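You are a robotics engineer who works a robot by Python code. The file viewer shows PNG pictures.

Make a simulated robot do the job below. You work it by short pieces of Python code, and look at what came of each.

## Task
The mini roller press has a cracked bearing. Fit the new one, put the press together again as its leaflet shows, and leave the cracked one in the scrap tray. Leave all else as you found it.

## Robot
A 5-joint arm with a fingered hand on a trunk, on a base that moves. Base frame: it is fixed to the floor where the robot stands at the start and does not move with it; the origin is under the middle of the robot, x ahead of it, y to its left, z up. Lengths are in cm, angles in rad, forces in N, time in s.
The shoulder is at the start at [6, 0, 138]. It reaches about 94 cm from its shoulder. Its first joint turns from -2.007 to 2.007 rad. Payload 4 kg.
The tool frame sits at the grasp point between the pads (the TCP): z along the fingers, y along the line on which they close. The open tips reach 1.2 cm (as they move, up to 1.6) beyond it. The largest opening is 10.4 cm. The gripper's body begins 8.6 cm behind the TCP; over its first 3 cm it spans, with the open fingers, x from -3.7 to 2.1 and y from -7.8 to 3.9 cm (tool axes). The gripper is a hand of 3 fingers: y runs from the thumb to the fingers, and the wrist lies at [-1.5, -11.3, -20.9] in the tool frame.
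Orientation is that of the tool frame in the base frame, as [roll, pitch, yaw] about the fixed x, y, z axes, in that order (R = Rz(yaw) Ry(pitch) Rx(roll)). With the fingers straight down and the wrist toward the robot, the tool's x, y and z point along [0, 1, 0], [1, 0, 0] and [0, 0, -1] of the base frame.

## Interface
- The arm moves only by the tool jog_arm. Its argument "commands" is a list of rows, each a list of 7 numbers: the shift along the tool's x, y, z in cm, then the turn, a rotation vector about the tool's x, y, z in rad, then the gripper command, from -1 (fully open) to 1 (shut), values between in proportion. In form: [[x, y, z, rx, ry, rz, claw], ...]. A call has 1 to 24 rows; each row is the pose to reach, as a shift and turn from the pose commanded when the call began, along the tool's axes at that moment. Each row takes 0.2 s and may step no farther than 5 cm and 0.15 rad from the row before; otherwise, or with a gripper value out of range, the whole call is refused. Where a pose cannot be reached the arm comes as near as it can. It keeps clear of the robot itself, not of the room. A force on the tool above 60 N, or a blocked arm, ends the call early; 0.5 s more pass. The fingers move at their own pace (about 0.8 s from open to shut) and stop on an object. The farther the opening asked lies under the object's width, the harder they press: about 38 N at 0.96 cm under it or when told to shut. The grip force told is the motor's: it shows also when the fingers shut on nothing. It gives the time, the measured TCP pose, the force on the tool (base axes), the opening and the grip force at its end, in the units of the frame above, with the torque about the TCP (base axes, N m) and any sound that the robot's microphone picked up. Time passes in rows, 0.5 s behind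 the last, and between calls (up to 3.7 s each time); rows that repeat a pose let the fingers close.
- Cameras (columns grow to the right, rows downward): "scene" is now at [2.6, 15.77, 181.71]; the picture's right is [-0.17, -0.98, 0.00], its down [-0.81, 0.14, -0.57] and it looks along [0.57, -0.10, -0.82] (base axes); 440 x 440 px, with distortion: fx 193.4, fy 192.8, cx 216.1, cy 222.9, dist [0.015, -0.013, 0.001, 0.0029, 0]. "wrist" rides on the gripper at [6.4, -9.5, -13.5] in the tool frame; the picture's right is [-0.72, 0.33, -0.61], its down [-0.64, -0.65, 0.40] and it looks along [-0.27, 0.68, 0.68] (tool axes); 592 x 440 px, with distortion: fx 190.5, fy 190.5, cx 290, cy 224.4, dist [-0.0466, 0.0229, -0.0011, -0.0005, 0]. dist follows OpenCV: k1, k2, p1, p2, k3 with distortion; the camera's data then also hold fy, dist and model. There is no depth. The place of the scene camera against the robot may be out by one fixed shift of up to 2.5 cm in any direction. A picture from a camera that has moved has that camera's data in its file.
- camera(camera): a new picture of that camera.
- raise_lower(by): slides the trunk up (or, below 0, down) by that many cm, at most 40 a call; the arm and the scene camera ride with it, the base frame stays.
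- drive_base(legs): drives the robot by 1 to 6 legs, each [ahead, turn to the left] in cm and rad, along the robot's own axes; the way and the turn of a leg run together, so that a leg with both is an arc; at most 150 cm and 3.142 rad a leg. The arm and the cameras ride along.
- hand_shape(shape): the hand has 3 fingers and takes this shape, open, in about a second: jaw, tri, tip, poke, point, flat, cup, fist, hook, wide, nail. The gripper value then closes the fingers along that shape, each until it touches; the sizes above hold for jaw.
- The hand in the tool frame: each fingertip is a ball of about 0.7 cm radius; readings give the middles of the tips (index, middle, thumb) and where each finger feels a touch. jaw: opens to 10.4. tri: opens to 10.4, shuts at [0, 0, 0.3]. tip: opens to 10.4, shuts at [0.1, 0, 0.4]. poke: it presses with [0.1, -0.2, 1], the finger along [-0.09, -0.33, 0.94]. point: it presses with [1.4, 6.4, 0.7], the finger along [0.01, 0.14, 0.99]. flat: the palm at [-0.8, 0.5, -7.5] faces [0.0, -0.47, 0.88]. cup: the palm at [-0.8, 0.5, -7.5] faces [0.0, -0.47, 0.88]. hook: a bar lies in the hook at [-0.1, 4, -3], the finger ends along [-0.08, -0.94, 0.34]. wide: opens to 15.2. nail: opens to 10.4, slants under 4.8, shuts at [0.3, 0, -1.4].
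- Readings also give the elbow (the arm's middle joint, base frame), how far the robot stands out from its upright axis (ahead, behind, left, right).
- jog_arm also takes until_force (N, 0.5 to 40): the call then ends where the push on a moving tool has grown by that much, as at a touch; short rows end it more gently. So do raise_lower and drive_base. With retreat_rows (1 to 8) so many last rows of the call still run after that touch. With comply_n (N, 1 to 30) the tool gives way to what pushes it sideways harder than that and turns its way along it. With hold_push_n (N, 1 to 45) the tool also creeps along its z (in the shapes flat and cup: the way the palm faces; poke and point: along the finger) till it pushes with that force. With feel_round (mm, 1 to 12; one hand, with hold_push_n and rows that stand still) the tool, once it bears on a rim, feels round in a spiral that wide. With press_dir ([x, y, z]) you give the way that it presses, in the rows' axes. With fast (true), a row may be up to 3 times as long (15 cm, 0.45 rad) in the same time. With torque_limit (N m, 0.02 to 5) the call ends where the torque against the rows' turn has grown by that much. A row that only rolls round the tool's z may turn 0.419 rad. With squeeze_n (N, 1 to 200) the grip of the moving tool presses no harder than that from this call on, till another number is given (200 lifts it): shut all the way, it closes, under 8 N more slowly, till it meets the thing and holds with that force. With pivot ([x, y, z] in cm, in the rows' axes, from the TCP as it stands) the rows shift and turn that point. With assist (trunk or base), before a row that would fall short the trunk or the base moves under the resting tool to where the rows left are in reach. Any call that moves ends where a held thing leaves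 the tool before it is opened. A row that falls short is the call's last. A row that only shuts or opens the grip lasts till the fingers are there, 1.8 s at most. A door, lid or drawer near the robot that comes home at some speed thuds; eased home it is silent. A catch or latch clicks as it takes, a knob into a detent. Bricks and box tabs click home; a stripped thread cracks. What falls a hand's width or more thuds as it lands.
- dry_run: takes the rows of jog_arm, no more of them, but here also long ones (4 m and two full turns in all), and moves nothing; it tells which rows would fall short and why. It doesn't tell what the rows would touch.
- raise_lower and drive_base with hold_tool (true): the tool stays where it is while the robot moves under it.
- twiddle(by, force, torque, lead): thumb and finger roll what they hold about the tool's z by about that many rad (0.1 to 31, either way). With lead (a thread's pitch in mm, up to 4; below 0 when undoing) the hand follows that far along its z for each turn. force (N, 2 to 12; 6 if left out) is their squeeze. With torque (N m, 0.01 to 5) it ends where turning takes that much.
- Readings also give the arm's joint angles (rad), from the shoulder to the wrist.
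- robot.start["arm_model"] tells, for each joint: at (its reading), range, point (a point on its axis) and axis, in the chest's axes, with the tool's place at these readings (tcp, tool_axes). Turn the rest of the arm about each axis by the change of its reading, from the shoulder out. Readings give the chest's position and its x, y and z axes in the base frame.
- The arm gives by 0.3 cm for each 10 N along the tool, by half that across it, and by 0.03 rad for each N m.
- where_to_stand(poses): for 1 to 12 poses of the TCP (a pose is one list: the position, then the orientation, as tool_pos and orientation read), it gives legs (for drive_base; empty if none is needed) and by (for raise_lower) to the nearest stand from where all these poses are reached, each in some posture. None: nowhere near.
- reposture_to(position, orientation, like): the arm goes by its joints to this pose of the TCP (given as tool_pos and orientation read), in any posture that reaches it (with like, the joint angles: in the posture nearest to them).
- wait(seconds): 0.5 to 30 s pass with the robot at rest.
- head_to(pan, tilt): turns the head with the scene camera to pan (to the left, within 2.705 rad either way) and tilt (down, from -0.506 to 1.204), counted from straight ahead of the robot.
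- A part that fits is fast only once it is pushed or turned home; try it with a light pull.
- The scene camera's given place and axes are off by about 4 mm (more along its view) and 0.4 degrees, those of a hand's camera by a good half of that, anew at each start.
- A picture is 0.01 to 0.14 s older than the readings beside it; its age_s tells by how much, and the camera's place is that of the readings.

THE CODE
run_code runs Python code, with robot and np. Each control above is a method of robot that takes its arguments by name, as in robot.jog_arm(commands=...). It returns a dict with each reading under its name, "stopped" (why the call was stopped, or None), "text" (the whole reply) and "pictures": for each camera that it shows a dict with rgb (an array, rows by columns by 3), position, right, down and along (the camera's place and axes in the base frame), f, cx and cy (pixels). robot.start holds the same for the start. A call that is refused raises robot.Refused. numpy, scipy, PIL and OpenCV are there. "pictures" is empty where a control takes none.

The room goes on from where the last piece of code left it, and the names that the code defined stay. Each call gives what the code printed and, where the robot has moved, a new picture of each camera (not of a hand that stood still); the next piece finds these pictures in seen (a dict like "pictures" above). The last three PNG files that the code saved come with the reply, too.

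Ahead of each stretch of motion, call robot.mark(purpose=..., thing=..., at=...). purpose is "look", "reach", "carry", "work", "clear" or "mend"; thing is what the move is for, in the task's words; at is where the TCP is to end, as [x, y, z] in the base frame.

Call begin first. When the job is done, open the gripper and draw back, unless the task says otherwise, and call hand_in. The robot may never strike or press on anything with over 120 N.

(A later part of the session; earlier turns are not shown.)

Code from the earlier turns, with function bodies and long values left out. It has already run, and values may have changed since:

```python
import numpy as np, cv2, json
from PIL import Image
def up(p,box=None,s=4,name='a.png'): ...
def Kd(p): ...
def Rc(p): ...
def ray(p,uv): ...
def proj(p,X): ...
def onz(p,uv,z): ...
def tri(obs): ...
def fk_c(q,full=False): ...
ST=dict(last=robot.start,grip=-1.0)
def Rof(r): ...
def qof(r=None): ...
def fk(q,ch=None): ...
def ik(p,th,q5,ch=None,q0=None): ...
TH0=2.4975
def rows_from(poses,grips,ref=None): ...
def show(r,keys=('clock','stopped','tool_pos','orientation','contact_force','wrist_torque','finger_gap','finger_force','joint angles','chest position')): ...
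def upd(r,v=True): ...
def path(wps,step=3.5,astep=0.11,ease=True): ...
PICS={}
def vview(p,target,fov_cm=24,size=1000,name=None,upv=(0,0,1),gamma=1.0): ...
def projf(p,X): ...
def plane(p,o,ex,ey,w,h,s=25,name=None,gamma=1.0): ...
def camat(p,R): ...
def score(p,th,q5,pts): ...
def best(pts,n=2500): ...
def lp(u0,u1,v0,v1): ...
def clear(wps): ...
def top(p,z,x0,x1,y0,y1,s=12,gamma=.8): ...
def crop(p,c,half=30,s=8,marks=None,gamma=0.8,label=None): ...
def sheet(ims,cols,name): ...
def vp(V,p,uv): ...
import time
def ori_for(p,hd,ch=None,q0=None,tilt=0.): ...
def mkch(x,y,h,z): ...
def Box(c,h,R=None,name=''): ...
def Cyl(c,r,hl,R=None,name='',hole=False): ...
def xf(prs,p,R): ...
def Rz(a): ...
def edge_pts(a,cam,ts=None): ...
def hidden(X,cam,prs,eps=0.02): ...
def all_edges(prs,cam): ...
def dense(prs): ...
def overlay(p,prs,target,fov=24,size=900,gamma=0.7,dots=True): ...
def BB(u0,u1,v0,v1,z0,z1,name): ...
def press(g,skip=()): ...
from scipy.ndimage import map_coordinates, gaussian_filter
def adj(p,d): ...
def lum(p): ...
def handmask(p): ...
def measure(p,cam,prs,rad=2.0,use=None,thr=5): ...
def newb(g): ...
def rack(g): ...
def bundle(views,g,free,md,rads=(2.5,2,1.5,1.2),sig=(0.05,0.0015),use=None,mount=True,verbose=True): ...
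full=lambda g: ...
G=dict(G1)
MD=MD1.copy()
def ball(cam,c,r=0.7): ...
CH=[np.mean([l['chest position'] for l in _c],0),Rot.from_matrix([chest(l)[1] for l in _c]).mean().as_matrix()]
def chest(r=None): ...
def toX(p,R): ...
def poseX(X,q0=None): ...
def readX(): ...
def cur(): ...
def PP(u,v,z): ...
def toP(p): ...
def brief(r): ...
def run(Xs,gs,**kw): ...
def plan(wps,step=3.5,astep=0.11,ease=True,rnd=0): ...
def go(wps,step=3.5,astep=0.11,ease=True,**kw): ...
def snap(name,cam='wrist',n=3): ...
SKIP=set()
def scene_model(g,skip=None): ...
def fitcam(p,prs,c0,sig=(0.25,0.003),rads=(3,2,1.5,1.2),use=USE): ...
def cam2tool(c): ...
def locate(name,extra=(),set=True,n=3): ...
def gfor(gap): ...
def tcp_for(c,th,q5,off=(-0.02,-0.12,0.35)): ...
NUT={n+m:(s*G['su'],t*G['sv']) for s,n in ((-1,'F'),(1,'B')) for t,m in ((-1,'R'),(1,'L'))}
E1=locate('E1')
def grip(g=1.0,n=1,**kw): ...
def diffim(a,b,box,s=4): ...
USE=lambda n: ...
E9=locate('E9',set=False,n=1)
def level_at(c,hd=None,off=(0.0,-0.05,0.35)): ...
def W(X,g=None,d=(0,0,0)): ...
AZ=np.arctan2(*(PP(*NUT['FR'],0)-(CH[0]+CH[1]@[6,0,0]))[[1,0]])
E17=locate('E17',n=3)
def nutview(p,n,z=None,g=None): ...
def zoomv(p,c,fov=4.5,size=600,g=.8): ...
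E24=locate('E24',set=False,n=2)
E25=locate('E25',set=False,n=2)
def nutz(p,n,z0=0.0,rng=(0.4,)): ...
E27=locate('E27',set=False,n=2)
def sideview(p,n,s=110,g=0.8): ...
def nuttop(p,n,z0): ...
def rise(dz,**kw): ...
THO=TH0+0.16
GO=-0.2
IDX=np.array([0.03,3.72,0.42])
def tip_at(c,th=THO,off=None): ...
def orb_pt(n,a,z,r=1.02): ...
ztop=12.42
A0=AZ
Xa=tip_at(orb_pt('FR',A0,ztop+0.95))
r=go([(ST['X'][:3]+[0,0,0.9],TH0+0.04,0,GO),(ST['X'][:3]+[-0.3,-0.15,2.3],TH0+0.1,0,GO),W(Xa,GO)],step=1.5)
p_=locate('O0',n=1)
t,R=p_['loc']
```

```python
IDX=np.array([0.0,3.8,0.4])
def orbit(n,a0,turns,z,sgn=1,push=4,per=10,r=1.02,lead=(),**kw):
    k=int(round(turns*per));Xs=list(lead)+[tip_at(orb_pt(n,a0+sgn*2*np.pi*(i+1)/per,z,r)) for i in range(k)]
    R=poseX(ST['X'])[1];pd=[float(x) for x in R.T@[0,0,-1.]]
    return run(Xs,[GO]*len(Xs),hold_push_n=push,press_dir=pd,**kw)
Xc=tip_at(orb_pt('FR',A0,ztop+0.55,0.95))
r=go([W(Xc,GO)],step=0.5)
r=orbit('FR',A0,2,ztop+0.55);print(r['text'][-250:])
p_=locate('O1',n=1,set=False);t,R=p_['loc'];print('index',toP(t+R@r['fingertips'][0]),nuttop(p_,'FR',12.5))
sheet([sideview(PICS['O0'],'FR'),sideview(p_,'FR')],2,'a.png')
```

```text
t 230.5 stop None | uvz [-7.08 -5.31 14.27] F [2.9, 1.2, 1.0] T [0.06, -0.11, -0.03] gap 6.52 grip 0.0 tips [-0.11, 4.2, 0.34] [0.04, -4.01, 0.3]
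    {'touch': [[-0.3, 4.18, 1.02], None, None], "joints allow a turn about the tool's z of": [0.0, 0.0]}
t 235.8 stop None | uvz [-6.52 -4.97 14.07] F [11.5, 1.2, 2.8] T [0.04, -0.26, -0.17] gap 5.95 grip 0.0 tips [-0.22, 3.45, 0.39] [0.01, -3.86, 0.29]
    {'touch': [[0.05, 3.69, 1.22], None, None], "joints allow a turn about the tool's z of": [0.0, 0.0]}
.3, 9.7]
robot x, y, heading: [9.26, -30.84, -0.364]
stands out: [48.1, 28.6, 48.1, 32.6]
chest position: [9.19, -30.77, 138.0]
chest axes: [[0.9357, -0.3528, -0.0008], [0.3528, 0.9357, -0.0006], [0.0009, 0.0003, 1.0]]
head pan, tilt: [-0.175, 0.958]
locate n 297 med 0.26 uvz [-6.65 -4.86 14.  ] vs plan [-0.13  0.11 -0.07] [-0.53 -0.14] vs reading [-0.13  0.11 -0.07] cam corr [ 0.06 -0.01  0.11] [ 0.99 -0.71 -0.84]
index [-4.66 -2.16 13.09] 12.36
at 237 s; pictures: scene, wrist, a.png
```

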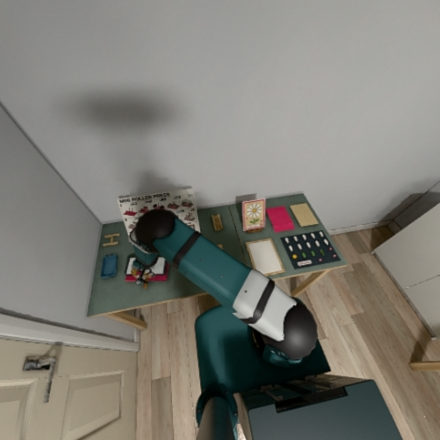

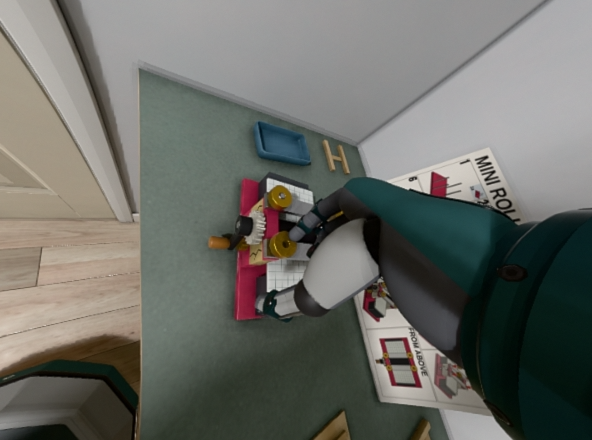

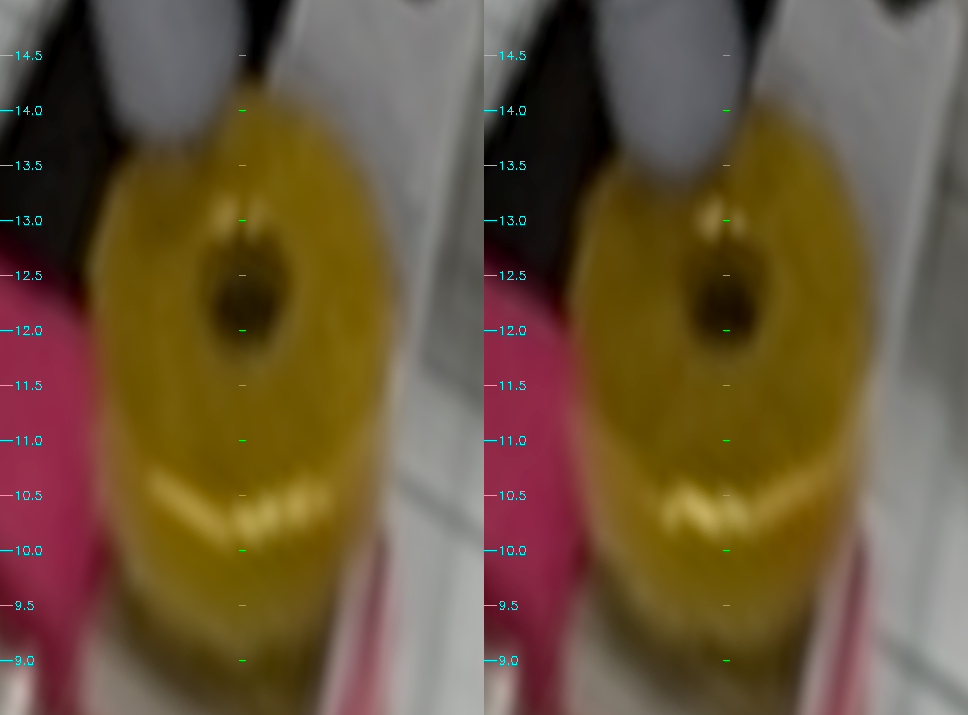

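```python
ST['X']=toX(*PICS['O1']['loc'])
def nut_pose(n,dz): return np.r_[tcp_for(PP(*NUT[n],11.15+dz),TH0,0,(0.0,-0.05,0.35)),TH0,0]
Xn=nut_pose('FR',0.65)
robot.mark(purpose='mend',thing='front right thumb nut',at=list(map(float,Xn[:3])))
r=go([(ST['X'][:3]+[0,0,0.7],THO,0,GO),W(Xn,0.1,(0,0,1.9)),W(Xn,0.3)],step=1.2)
p_=locate('O2',n=1,set=False);print(nuttop(p_,'FR',12.4))
def spin(n,z0,sgn=-1,force=4,by=5.5,name='T'):
    r=upd(robot.twiddle(by=sgn*by,force=force),False)
    p=snap(name,n=1);c,x,k,med=fitcam(p,scene_model(G,SKIP|{'nut'+n}),adj(p,MD),rads=(2.5,1.5,1.2));p['cam']=c;p['loc']=cam2tool(c)
    z=nuttop(p,n,z0);print('t',r['clock'],'rolled',r.get('fingers rolled'),r.get('strokes'),r['stopped'],'gap',r['finger_gap'],'top',z,'tool',toP(p['loc'][0]))
    return z,r,p
z=12.42
for i in range(2): z,r,p_=spin('FR',z+0.1,name='F%d'%(i+2))
sheet([sideview(PICS[k],'FR') for k in ('O2','F2','F3')],3,'a.png')
```

```text
t 238.8 stop None | uvz [-5.97 -3.25 11.97] F [-0.4, -0.5, -0.3] T [0.0, 0.01, 0.0] gap 3.45 grip 0.0 tips [0.01, 2.47, 0.39] [-0.06, -2.64, 0.29]
    {"joints allow a turn about the tool's z of": [0.0, 0.0]}
locate n 259 med 0.25 uvz [-6.01 -3.13 12.01] vs plan [-0.05  0.13  0.04] [-0.52  3.46] vs reading [-0.05  0.13  0.04] cam corr [ 0.11 -0.07 -0.11] [0.89 0.53 0.05]
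12.46
t 260.0 rolled -5.498 9 None gap 3.31 top 12.48 tool [-6.02 -3.1  11.96]
t 280.5 rolled -5.463 9 None gap 3.16 top 12.44 tool [-6.04 -3.11 11.95]
at 280 s; pictures: scene, wrist, a.png
```

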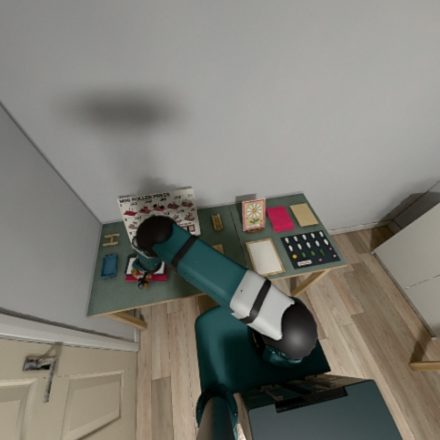

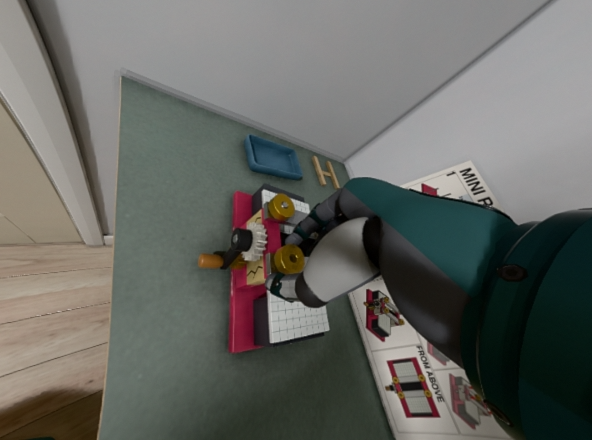

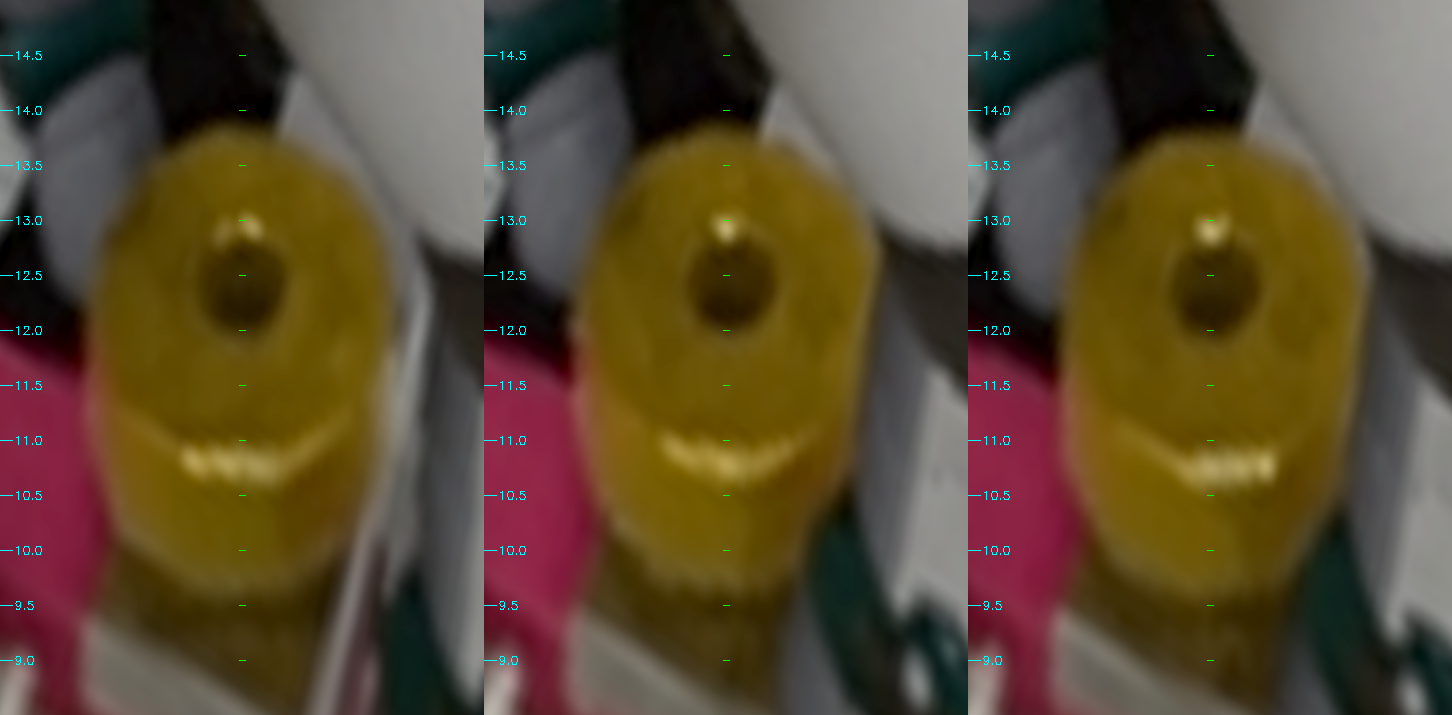

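```python
ZB=(G['z3']+G['z4'])/2
XBAR={m:level_at(PP(0,t*G['sv'],ZB+0.05)) for t,m in ((-1,'R'),(1,'L'))}
PARKC={'R':np.array([57.5,-22.0]),'L':np.array([69.0,-25.5])}
PARK={}
for m in 'RL':
    X=XBAR[m].copy();X[:2]=PARKC[m];X[2]=83;R=poseX(X)[1];y=R[:,1];d=np.array([y[1],-y[0]]);print(m,np.degrees(np.arctan2(d[1],d[0])),XBAR[m])
    PARK['F'+m]=PARKC[m]-5.2*d;PARK['B'+m]=PARKC[m]+5.2*d
print(PARK)
ST['X']=toX(*PICS['F3']['loc'])
Xn=nut_pose('FR',0.72)
robot.mark(purpose='reach',thing='front right thumb nut',at=list(map(float,Xn[:3])))
r=go([W(Xn,0.3)],step=0.5)
r=grip(1.0,squeeze_n=5)
robot.mark(purpose='carry',thing='front right thumb nut',at=[*map(float,PARK['FR']),81.3])
r=go([W(Xn,1,(0,0,1.8))],step=0.45,until_force=5)
p_=locate('N1',n=1,set=False)
Image.fromarray(overlay(p_['cam'],scene_model(G,{'nutFR'}),PP(-5,-3,12),12,800)).save('a.png')
```

```text
R -39.93263022854516 [70.8  -7.14 90.5   2.33 -0.77]
L -49.61146565488043 [73.71 -2.15 90.51  2.36 -0.71]
{'FR': array([ 53.51, -18.66]), 'BR': array([ 61.49, -25.34]), 'FL': array([ 65.63, -21.54]), 'BL': array([ 72.37, -29.46])}
t 281.4 stop None | uvz [-5.53 -2.92 12.18] F [0.0, -0.3, 1.3] T [-0.01, -0.01, -0.03] gap 3.44 grip 0.0 tips [0.05, 2.47, 0.43] [-0.05, -2.64, 0.25]
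    {"joints allow a turn about the tool's z of": [0.0, 0.0]}
t 282.7 stop None | uvz [-5.51 -2.89 12.18] F [1.2, 0.5, -0.4] T [0.01, -0.03, -0.01] gap 2.17 grip 5.8 tips [-0.02, 1.76, 0.39] [0.01, -2.05, 0.26]
    {'mean force': [0.62, 0.4, 0.05], 'touch': [[0.04, 1.35, 0.37], None, [-0.08, -1.48, 0.28]], "joints allow a turn about the tool's z of": [0.0, 0.0]}
t 284.6 stop None | uvz [-5.57 -3.04 13.91] F [-0.3, 0.5, -0.5] T [-0.02, 0.01, 0.01] gap 2.23 grip 4.9 tips [-0.02, 1.76, 0.39] [-0.08, -2.14, 0.34]
    {'touch': [[0.09, 1.31, 0.47], None, [-0.22, -1.53, 0.33]], "joints allow a turn about the tool's z of": [0.0, 0.0]}
locate n 278 med 0.20 uvz [-5.71 -2.96 13.96] vs plan [-0.14 -0.11 -0.06] [-1.99 -2.76] vs reading [-0.13  0.08  0.05] cam corr [ 0.01 -0.16 -0.08] [-0.63  1.83  1.66]
at 285 s; pictures: scene, wrist, a.png
```

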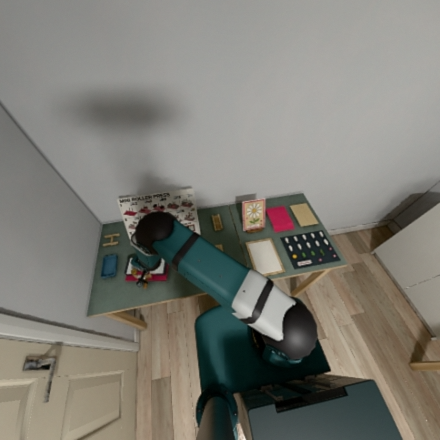

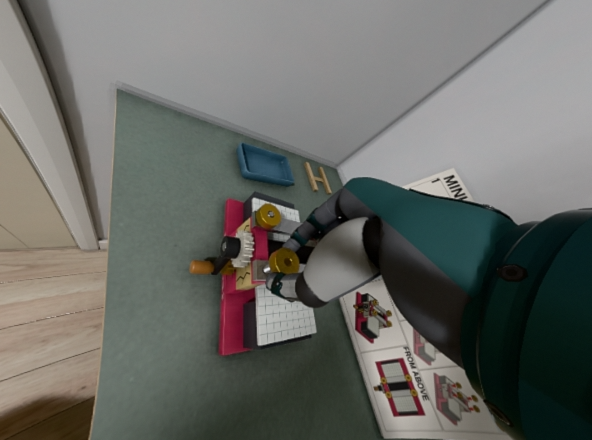

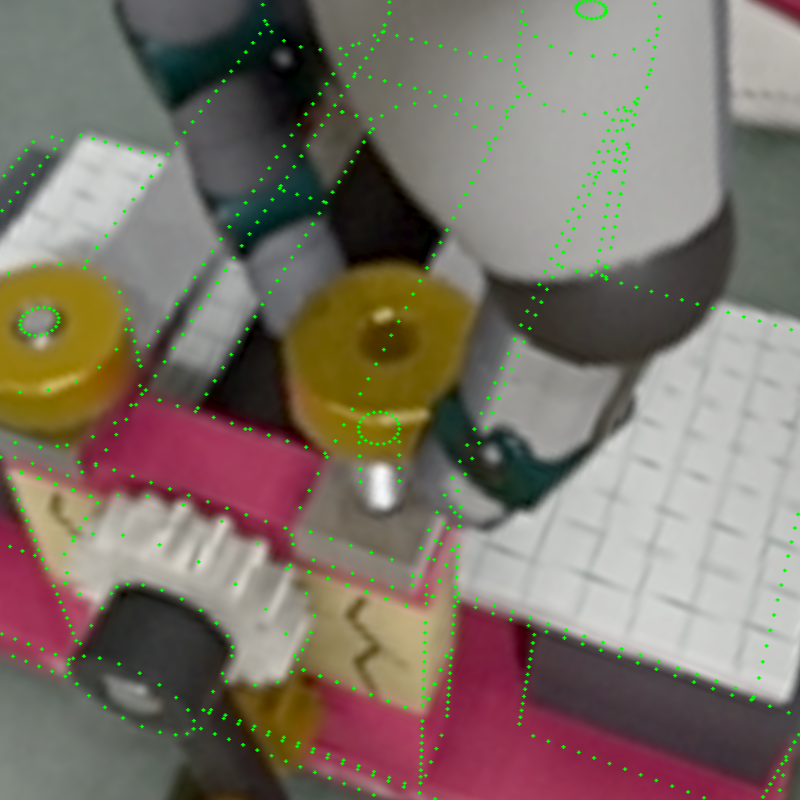

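```python
SKIP.add('nutFR')
def park_pose(n,z): return np.r_[tcp_for([*PARK[n],z],TH0,0,(0.0,-0.1,0.35)),TH0,0]
Xp=park_pose('FR',80.97)
r=go([(ST['X'][:3]+[-1,-2,1.0],TH0,0),W(Xp,1,(2,2.5,8)),W(Xp,1,(0,0,3)),W(Xp,1,(0,0,1.0))],step=[2.5,3.5,3,1.5])
r=go([W(Xp,1,(0,0,-0.4))],step=0.25,ease=False,until_force=2.5)
print(r['tool_pos'])
p_=snap('N2',n=1);up(p_,(200,190,360,330),6,'a.png')
```

```text
t 287.1 stop None | uvz [ -9.45 -21.53   2.12] F [0.2, 0.2, -0.2] T [0.04, 0.0, 0.01] gap 2.37 grip 3.2 tips [-0.02, 1.76, 0.39] [0.16, -2.06, 0.38]
    {'touch': [[-0.01, 1.2, 0.39], None, [-0.13, -1.61, 0.36]], "joints allow a turn about the tool's z of": [0.0, 0.0]}
t 288.9 stop stopped in row 6: the force on the tool changed by as much as was asked; the commanded pose now lies on the row's line, as far along as the tool got | uvz [ -9.31 -21.53   1.13] F [0.5, 0.4, 0.3] T [0.04, -0.02, 0.07] gap 2.29 grip 2.6 tips [0.01, 1.71, 0.45] [0.18, -2.23, 0.27]
    {'touch': [[0.09, 1.38, 0.57], None, [-0.13, -1.59, 0.3]], "joints allow a turn about the tool's z of": [0.0, 0.0], 'stopped in row 6': "the force on the tool changed by as much as was asked; the commanded pose now lies on the row's line, as far along as the tool got"}
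[53.51, -18.72, 81.2]
at 289 s; pictures: scene, wrist, a.png
```

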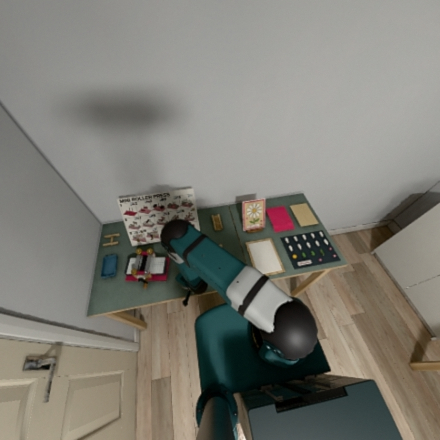

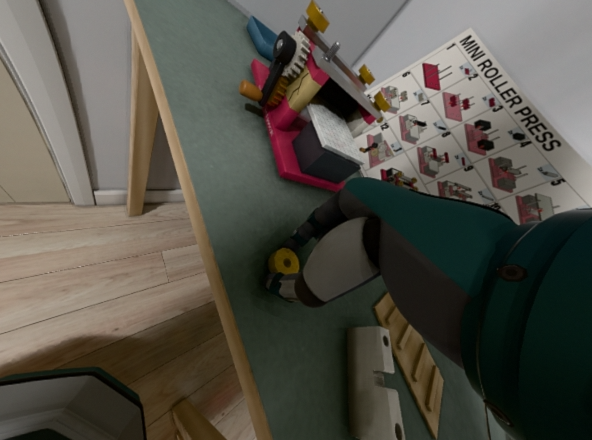

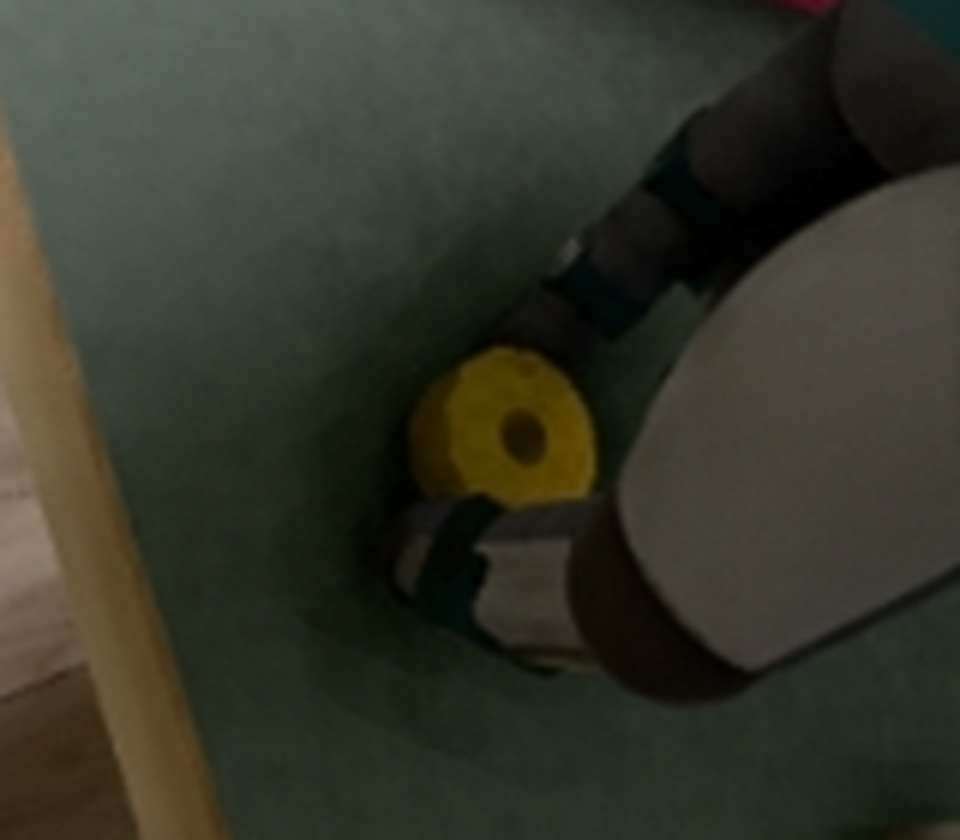

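```python
def azim(p): d=np.array(p)[:2]-(CH[0]+CH[1]@[6,0,0])[:2];return np.arctan2(d[1],d[0])
def nut_yaw(n,z,d): c=PP(*NUT[n],z);return level_at(c,azim(c)+d)
def release(g,rows=2,**kw): return run([ST['X']]*rows,[g]*rows,**kw)
robot.mark(purpose='clear',thing='front right thumb nut',at=list(map(float,Xp[:3]+[0,0,3])))
r=grip(0.25)
Xg=nut_yaw('FL',11.22,-0.14)
robot.mark(purpose='reach',thing='front left thumb nut',at=list(map(float,Xg[:3])))
r=go([W(ST['X'],0.25,(0,0,3)),(ST['X'][:3]+[3,4,12],TH0,0.03),W(Xg,0.28,(-2,-3,4.5)),W(Xg,0.28,(0,0,2.2))],step=[2,3.5,3.5,2])
p_=locate('G1',n=1)
Image.fromarray(overlay(p_['cam'],scene_model(G),PP(-5,0,11),14,800)).save('a.png')
```

```text
t 290.8 stop None | uvz [ -9.28 -21.53   1.11] F [-0.3, 0.0, 2.9] T [0.03, -0.06, 0.01] gap 3.87 grip 0.1 tips [0.06, 2.74, 0.43] [0.02, -2.72, 0.34]
    {'mean force': [0.06, -0.2, 0.79], 'touch': [[0.33, 2.94, 1.22], None, None], "joints allow a turn about the tool's z of": [0.0, 0.0]}
t 293.8 stop None | uvz [-5.42  2.78 13.69] F [0.4, 0.0, -0.3] T [-0.04, 0.03, 0.0] gap 3.8 grip 0.0 tips [0.01, 2.57, 0.38] [0.02, -2.72, 0.34]
    {"joints allow a turn about the tool's z of": [0.0, 0.0]}
locate n 283 med 0.18 uvz [-5.49  3.01 13.59] vs plan [ 0.    0.15 -0.14] [8.52 1.58] vs reading [-0.06  0.23 -0.1 ] cam corr [-0.19 -0.11  0.14] [-2.53  1.75 -2.26]
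at 294 s; pictures: scene, wrist, a.png
```

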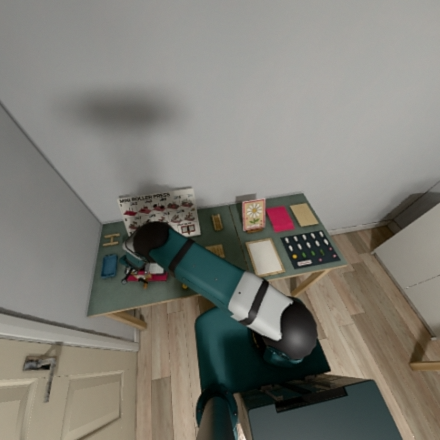

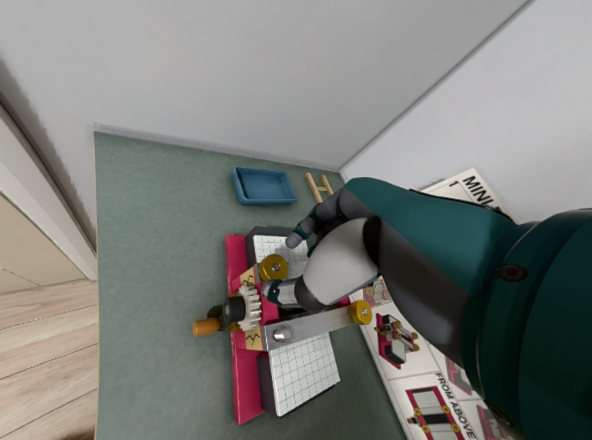

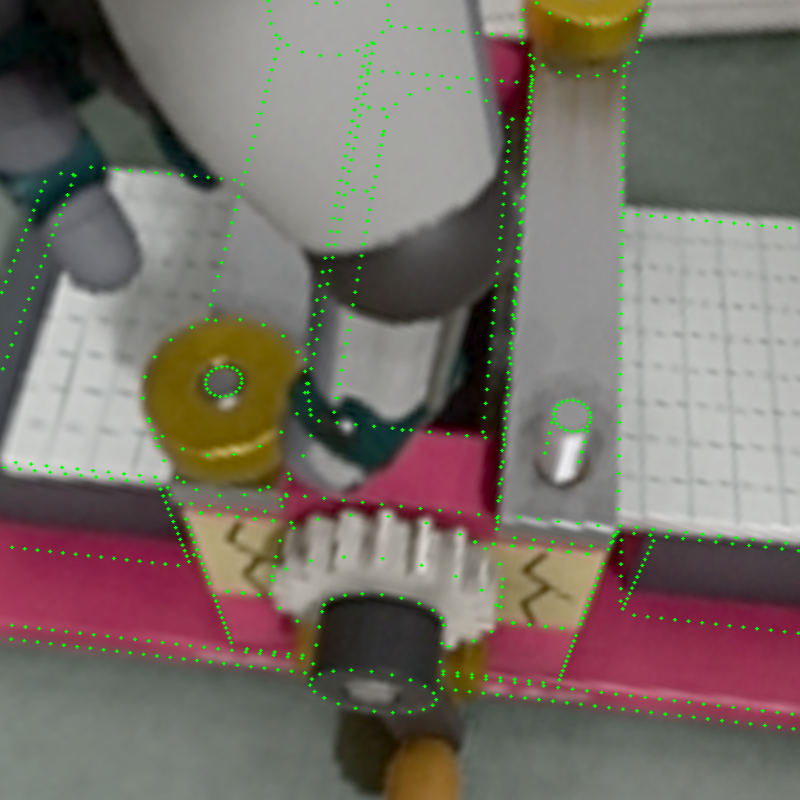

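```python
r=go([W(Xg,0.28)],step=1.0)
r=grip(1.0,squeeze_n=24)
robot.mark(purpose='work',thing='front left thumb nut',at=list(map(float,Xg[:3])))
Xs=[nut_yaw('FL',11.22,d) for d in np.linspace(-0.14,0.55,11)[1:]];Xs+=[Xs[-1]]*2
r=run(Xs,[1]*len(Xs))
p_=locate('G2',n=1,set=False)
sheet([nutview(PICS['G1'],'FL'),nutview(p_,'FL')],2,'a.png')
```

```text
t 294.8 stop None | uvz [-5.41  2.64 11.74] F [0.1, -0.7, 0.3] T [0.03, 0.02, 0.02] gap 3.8 grip 0.2 tips [0.01, 2.57, 0.38] [0.02, -2.72, 0.34]
    {"joints allow a turn about the tool's z of": [0.0, 0.0]}
t 296.3 stop None | uvz [-5.4   2.7  11.71] F [1.7, 1.0, 0.3] T [0.02, -0.04, -0.01] gap 1.9 grip 18.7 tips [0.23, 1.67, 0.4] [-0.05, -1.79, 0.17]
    {'mean force': [1.06, 0.48, 0.18], 'touch': [[0.14, 1.22, 0.43], None, [0.15, -1.3, 0.31]], "joints allow a turn about the tool's z of": [0.0, 0.0]}
t 302.1 stop None | uvz [-5.5   2.83 11.69] F [0.2, 0.6, 4.5] T [-0.01, 0.11, -0.27] gap 1.77 grip 24.3 tips [-0.04, 1.69, 0.37] [0.63, -1.66, 0.11]
    {'mean force': [0.79, 0.08, 4.75], 'touch': [[0.09, 1.37, 0.42], None, [0.51, -1.24, 0.28]], "joints allow a turn about the tool's z of": [0.0, 0.0]}
locate n 382 med 0.29 uvz [-5.69  2.98 11.63] vs plan [0.05 0.05 0.1 ] [-6.95  7.76] vs reading [-0.19  0.14 -0.06] cam corr [ 0.03 -0.12  0.05] [-2.2  -1.46  1.55]
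at 303 s; pictures: scene, wrist, a.png
```

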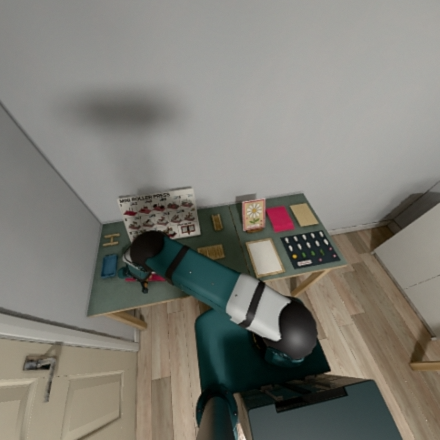

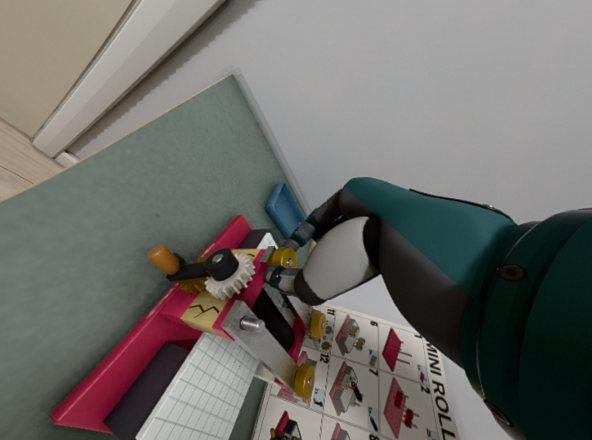

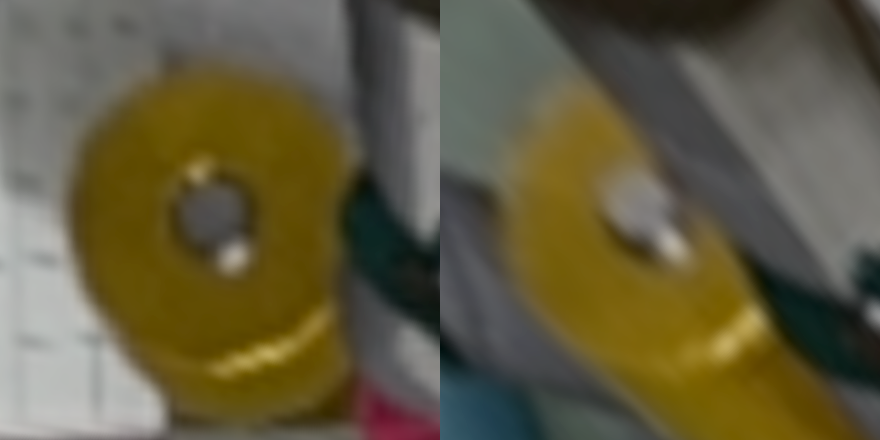

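```python
Xs=[nut_yaw('FL',11.22,d) for d in (0.59,0.63,0.67,0.70)];Xs+=[Xs[-1]]*2
r=run(Xs,[1]*len(Xs),squeeze_n=28)
```

```text
t 308.9 stop None | uvz [-5.96  2.88 11.52] F [-0.9, -1.4, 2.5] T [-0.01, 0.05, -0.04] gap 1.63 grip 28.3 tips [0.0, 1.65, 0.36] [0.1, -1.79, 0.31]
    {'mean force': [-0.95, -0.93, 2.03], 'touch': [[0.11, 1.24, 0.42], None, [0.09, -1.47, 0.33]], "joints allow a turn about the tool's z of": [0.0, 0.0]}
at 309 s; pictures: scene, wrist
```

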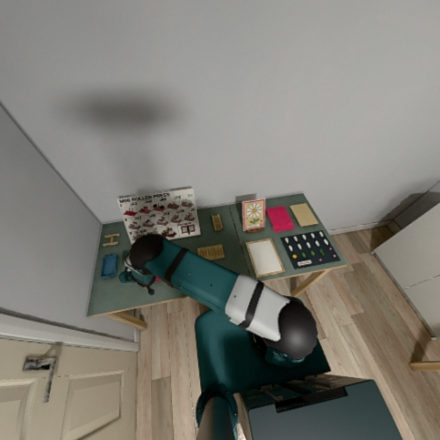

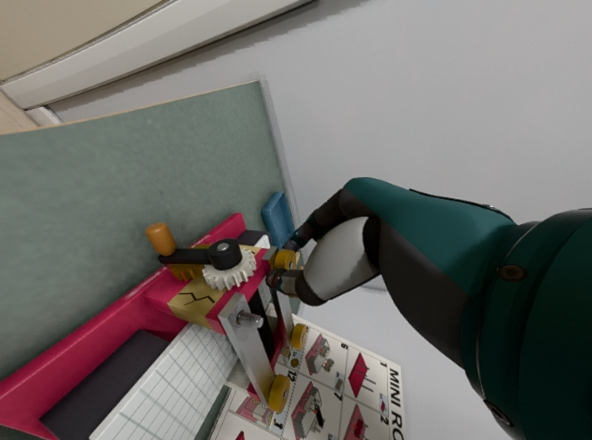

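```python
def to_twiddle(n,dz=0.35):
    X=ST['X'];Xn=nut_pose(n,dz);Y=plan([W(X,0.3,(0,0,0.01))])
    r=run([X,X],[0.3,0.3]) if False else None
    ST['grip']=0.3;Y=plan([W(Xn,0.3)],astep=0.12);return run([X,X]+list(Y[:,:5]),[0.3]*(len(Y)+2))
def undo(n,z=11.95,maxc=5,tot=0):
    for i in range(maxc):
        z1,r,p=spin(n,z+0.12,by=min(7.0,max(2.0,21.0-tot)),name='T'+n+str(i));tot+=abs(r.get('fingers rolled',0))
        if z1 is not None and z1>=12.42 and tot>17: break
        if tot>=21 and z1 is not None and z1>=12.36: break
        if r['stopped'] and abs(r.get('fingers rolled',0))<1: break
        z=z1 if z1 else z+0.14
    print('total',tot);return p
r=to_twiddle('FL')
p_=undo('FL')
Image.fromarray(sideview(p_,'FL')).save('a.png')
```

```text
t 316.8 stop None | uvz [-5.58  2.86 11.9 ] F [-0.3, -0.2, 0.4] T [0.01, -0.04, -0.06] gap 3.95 grip 0.1 tips [-0.02, 2.62, 0.34] [0.04, -2.76, 0.24]
    {"joints allow a turn about the tool's z of": [0.0, 0.0]}
t 343.7 rolled -6.912 12 None gap 3.28 top 12.11 tool [-5.64  3.11 11.86]
t 370.4 rolled -6.929 12 None gap 3.37 top 12.29 tool [-5.65  3.12 11.84]
t 396.7 rolled -6.981 12 None gap 3.01 top 12.45 tool [-5.65  3.12 11.84]
total 20.822000000000003
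at 397 s; pictures: scene, wrist, a.png
```

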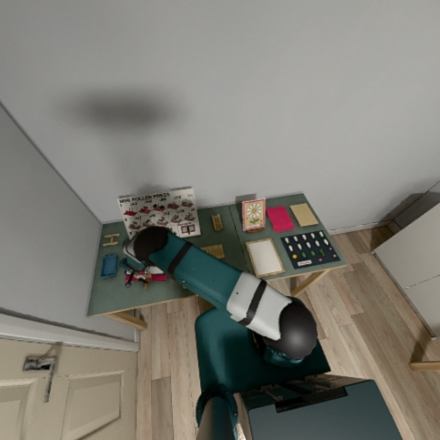

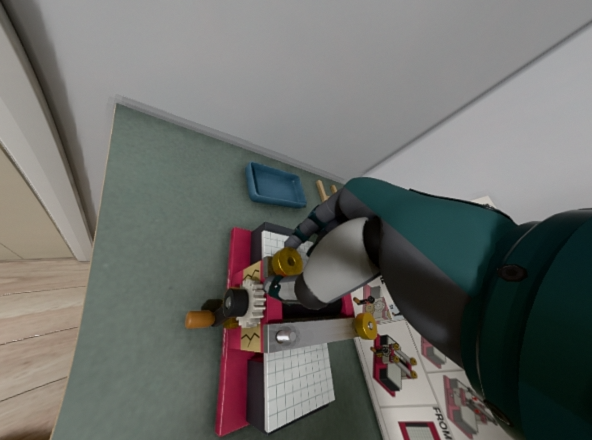

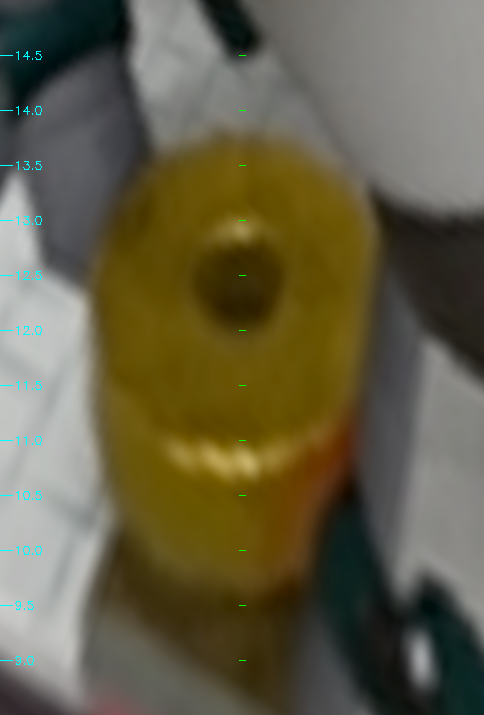

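```python
def lift_nut(n,p):
    ST['X']=toX(*p['loc']);Xn=nut_pose(n,0.74)
    r=go([W(Xn,0.33)],step=0.6)
    r=grip(1.0,squeeze_n=6)
    robot.mark(purpose='carry',thing=NAME[n],at=[*map(float,PARK[n]),81.25])
    r=go([W(Xn,1,(0,0,1.5))],step=0.45,ease=False,until_force=4.5)
    return r
NAME=dict(FR='front right thumb nut',FL='front left thumb nut',BR='rear right thumb nut',BL='rear left thumb nut')
def park_nut(n):
    SKIP.add('nut'+n);Xp=park_pose(n,80.93);p0=ST['X'][:3].copy();mid=PP(toP(p0)[0]*0.8,-9,15.0)
    r=go([(p0+[0,0,1.2],TH0,0),(mid,TH0,0),W(Xp,1,(0,0,6)),W(Xp,1,(0,0,0.7))],step=[1.5,3.5,3.5,2])
    r=go([W(Xp,1,(0,0,-0.35))],step=0.25,ease=False,until_force=2.5)
    robot.mark(purpose='clear',thing=NAME[n],at=list(map(float,Xp[:3]+[0,0,3])))
    r=grip(0.25);return snap('P'+n,n=1)
r=lift_nut('FL',p_)
if not r['stopped'] and r['finger_gap']>1.5:
    p_=park_nut('FL');up(p_,(150,150,420,400),4,'a.png')
```

```text
t 397.4 stop None | uvz [-5.62  2.82 12.35] F [0.3, 0.0, -0.3] T [0.0, 0.01, 0.01] gap 3.4 grip 0.0 tips [0.05, 2.33, 0.48] [-0.03, -2.49, 0.32]
    {"joints allow a turn about the tool's z of": [0.0, 0.0]}
t 398.7 stop None | uvz [-5.6   2.85 12.2 ] F [1.1, 0.2, -0.7] T [0.0, 0.01, 0.01] gap 2.34 grip 6.3 tips [0.05, 1.8, 0.38] [0.05, -1.99, 0.3]
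    {'mean force': [0.53, 0.34, -0.17], 'touch': [[0.0, 1.31, 0.43], None, [0.09, -1.39, 0.29]], "joints allow a turn about the tool's z of": [0.0, 0.0]}
t 400.5 stop None | uvz [-5.51  2.71 13.82] F [0.4, 0.7, 0.0] T [-0.03, 0.02, 0.01] gap 2.34 grip 6.1 tips [0.05, 1.8, 0.38] [0.05, -1.99, 0.3]
    {'touch': [[-0.01, 1.29, 0.42], None, [0.14, -1.33, 0.29]], "joints allow a turn about the tool's z of": [0.0, 0.0]}
t 403.5 stop None | uvz [  2.73 -17.99   1.76] F [0.7, 0.5, -1.1] T [-0.02, -0.02, 0.02] gap 2.34 grip 5.4 tips [0.05, 1.8, 0.38] [0.05, -1.99, 0.3]
    {'touch': [[0.08, 1.28, 0.44], None, [0.16, -1.23, 0.35]], "joints allow a turn about the tool's z of": [0.0, 0.0]}
t 405.1 stop stopped in row 4: the force on the tool changed by as much as was asked; the commanded pose now lies on the row's line, as far along as the tool got | uvz [  2.63 -17.95   1.11] F [-0.5, -0.6, 0.1] T [0.0, -0.01, 0.01] gap 2.34 grip 6.1 tips [-0.07, 1.7, 0.45] [0.05, -1.99, 0.3]
    {'touch': [[0.04, 1.46, 0.51], None, [0.07, -1.46, 0.24]], "joints allow a turn about the tool's z of": [0.0, 0.0], 'stopped in row 4': "the force on the tool changed by as much as was asked; the commanded pose now lies on the row's line, as far along as the tool got"}
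t 406.6 stop None | uvz [  2.63 -17.94   1.1 ] F [0.1, 0.5, 0.0] T [-0.03, 0.02, -0.01] gap 3.64 grip 0.0 tips [0.06, 2.32, 0.33] [0.04, -2.06, 0.22]
    {'mean force': [-0.21, -0.26, 0.75], "joints allow a turn about the tool's z of": [0.0, 0.0]}
at 407 s; pictures: scene, wrist, a.png
```

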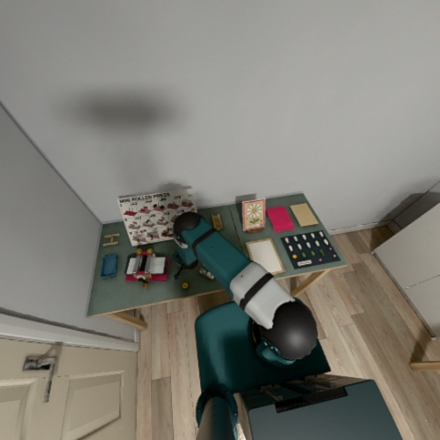

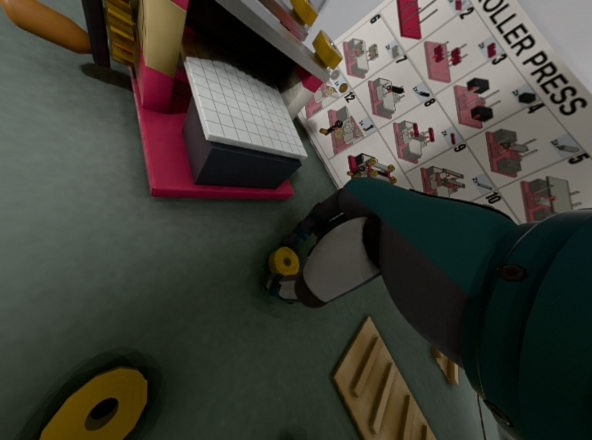

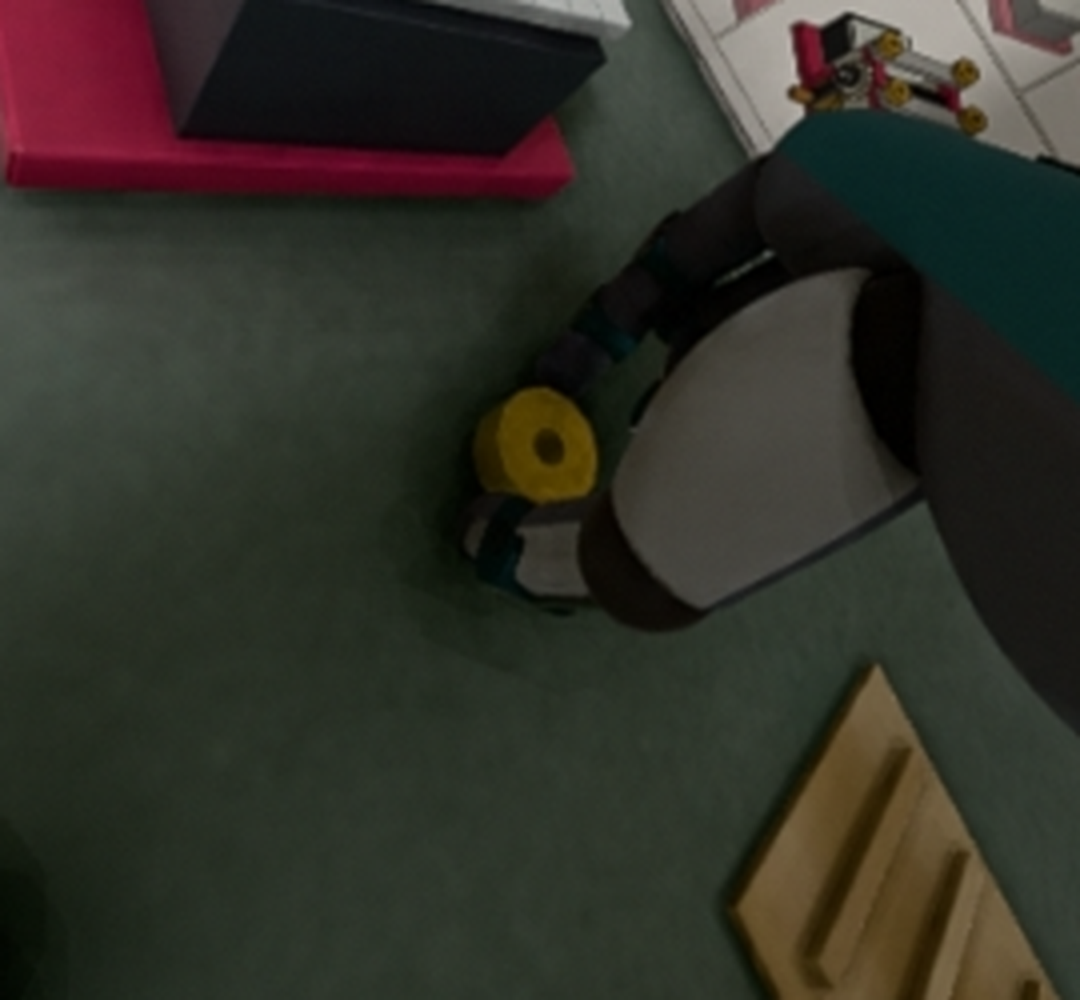

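```python
def reach_nut(n,d0=-0.1,z=11.25):
    Xg=nut_yaw(n,z,d0);p0=ST['X'][:3].copy()
    robot.mark(purpose='reach',thing=NAME[n],at=list(map(float,Xg[:3])))
    r=go([(p0+[0,0,2.5],TH0,0,0.25),(np.r_[0.7*p0[:2]+0.3*Xg[:2],93.5],TH0,Xg[4]/2),W(Xg,0.28,(-1,-2,4.3)),W(Xg,0.28,(0,0,2.2))],step=[1.5,3.5,3.5,2])
    return Xg,locate('G'+n,n=1)
Xg,p_=reach_nut('BR')
Image.fromarray(overlay(p_['cam'],scene_model(G),PP(3,-2,11),16,800)).save('a.png')
```

```text
t 409.3 stop None | uvz [ 5.45 -2.85 13.77] F [-0.4, -0.1, 0.2] T [0.0, -0.02, -0.01] gap 3.92 grip 0.2 tips [-0.02, 2.62, 0.37] [0.02, -2.74, 0.28]
    {"joints allow a turn about the tool's z of": [0.0, 0.0]}
locate n 358 med 0.31 uvz [ 5.34 -2.74 13.77] vs plan [-0.23  0.12 -0.02] [7.29 2.21] vs reading [-0.11  0.11 -0.  ] cam corr [ 0.07 -0.09  0.07] [-5.51  0.38  1.76]
at 409 s; pictures: scene, wrist, a.png
```

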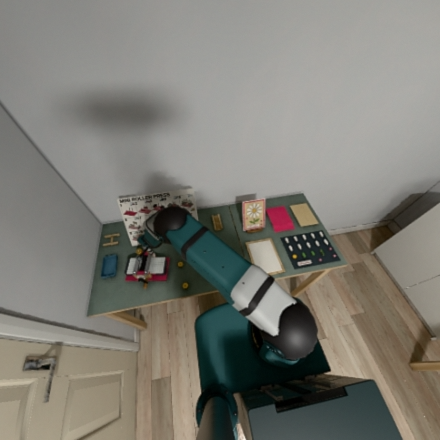

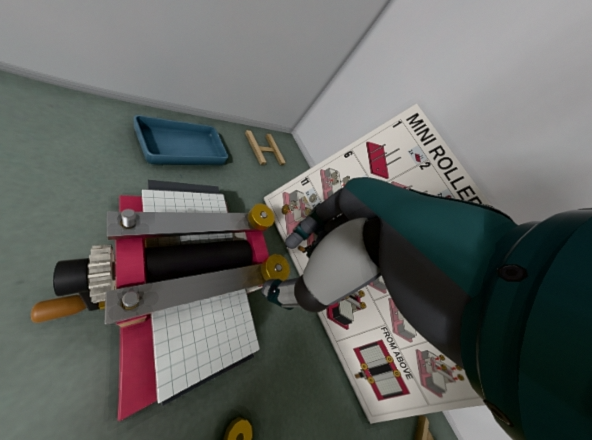

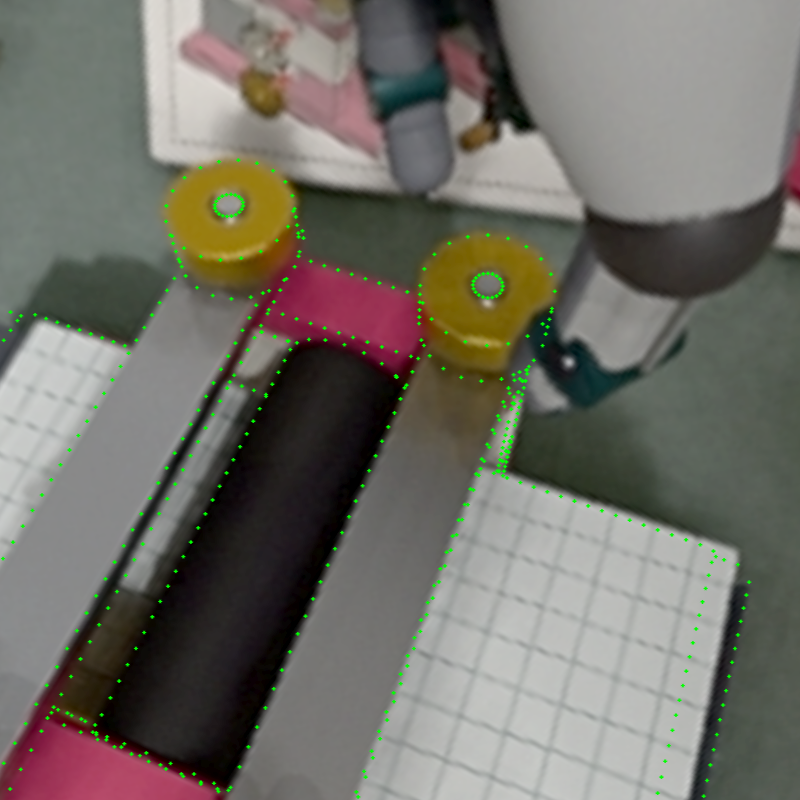

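```python
def loosen(n,Xg,d0=-0.1,d1=0.66,z=11.25):
    r=go([W(Xg,0.28)],step=1.0)
    r=grip(1.0,squeeze_n=28)
    robot.mark(purpose='work',thing=NAME[n],at=list(map(float,Xg[:3])))
    Xs=[nut_yaw(n,z,d) for d in np.linspace(d0,d1,12)[1:]];Xs+=[Xs[-1]]*2
    return run(Xs,[1]*len(Xs))
r=loosen('BR',Xg)
```

```text
t 410.4 stop None | uvz [ 5.93 -2.99 11.52] F [-0.1, 0.3, -0.3] T [-0.02, 0.02, 0.0] gap 3.92 grip 0.0 tips [-0.02, 2.62, 0.37] [0.02, -2.74, 0.28]
    {"joints allow a turn about the tool's z of": [0.0, 0.0]}
t 411.9 stop None | uvz [ 6.03 -3.13 11.49] F [1.7, -5.0, 0.5] T [-0.03, -0.04, -0.03] gap 2.01 grip 27.7 tips [0.04, 1.52, 0.44] [-0.03, -1.82, 0.23]
    {'mean force': [0.08, -1.36, 0.0], 'touch': [[0.21, 1.28, 0.43], None, [0.14, -1.4, 0.24]], "joints allow a turn about the tool's z of": [0.0, 0.0]}
t 418.1 stop None | uvz [ 5.53 -2.97 11.46] F [-0.8, -4.0, 0.3] T [0.03, 0.03, -0.32] gap 1.95 grip 28.0 tips [-0.04, 1.71, 0.34] [0.35, -1.69, 0.26]
    {'mean force': [-0.54, -1.83, 0.86], 'touch': [[0.13, 1.31, 0.32], None, [0.37, -1.31, 0.36]], "joints allow a turn about the tool's z of": [0.0, 0.0]}
at 418 s; pictures: scene, wrist
```

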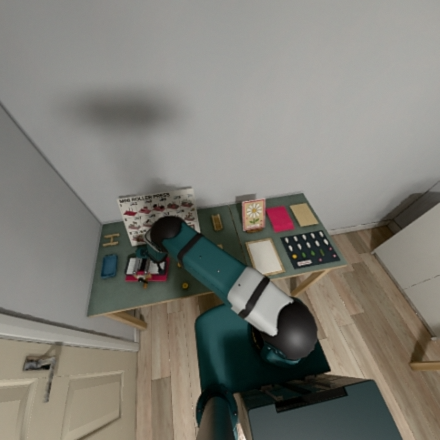

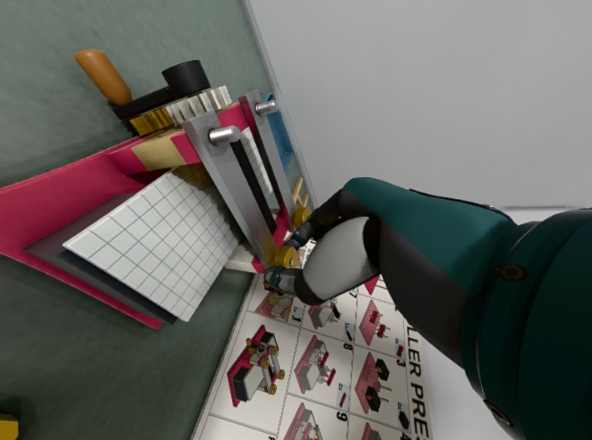

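```python
Xs=[nut_yaw('BR',11.25,d) for d in (0.69,0.72,0.75,0.78)];Xs+=[Xs[-1]]*2
r=run(Xs,[1]*len(Xs),squeeze_n=33)
```

```text
t 424.0 stop None | uvz [ 5.52 -2.82 11.62] F [-0.1, -4.7, 0.8] T [-0.1, 0.08, 0.04] gap 1.7 grip 32.9 tips [-0.01, 1.5, 0.19] [0.14, -1.93, 0.34]
    {'mean force': [0.31, -3.88, 0.92], 'touch': [[0.05, 1.15, 0.34], None, [0.07, -1.56, 0.28]], "joints allow a turn about the tool's z of": [0.0, 0.0]}
at 424 s; pictures: scene, wrist
```

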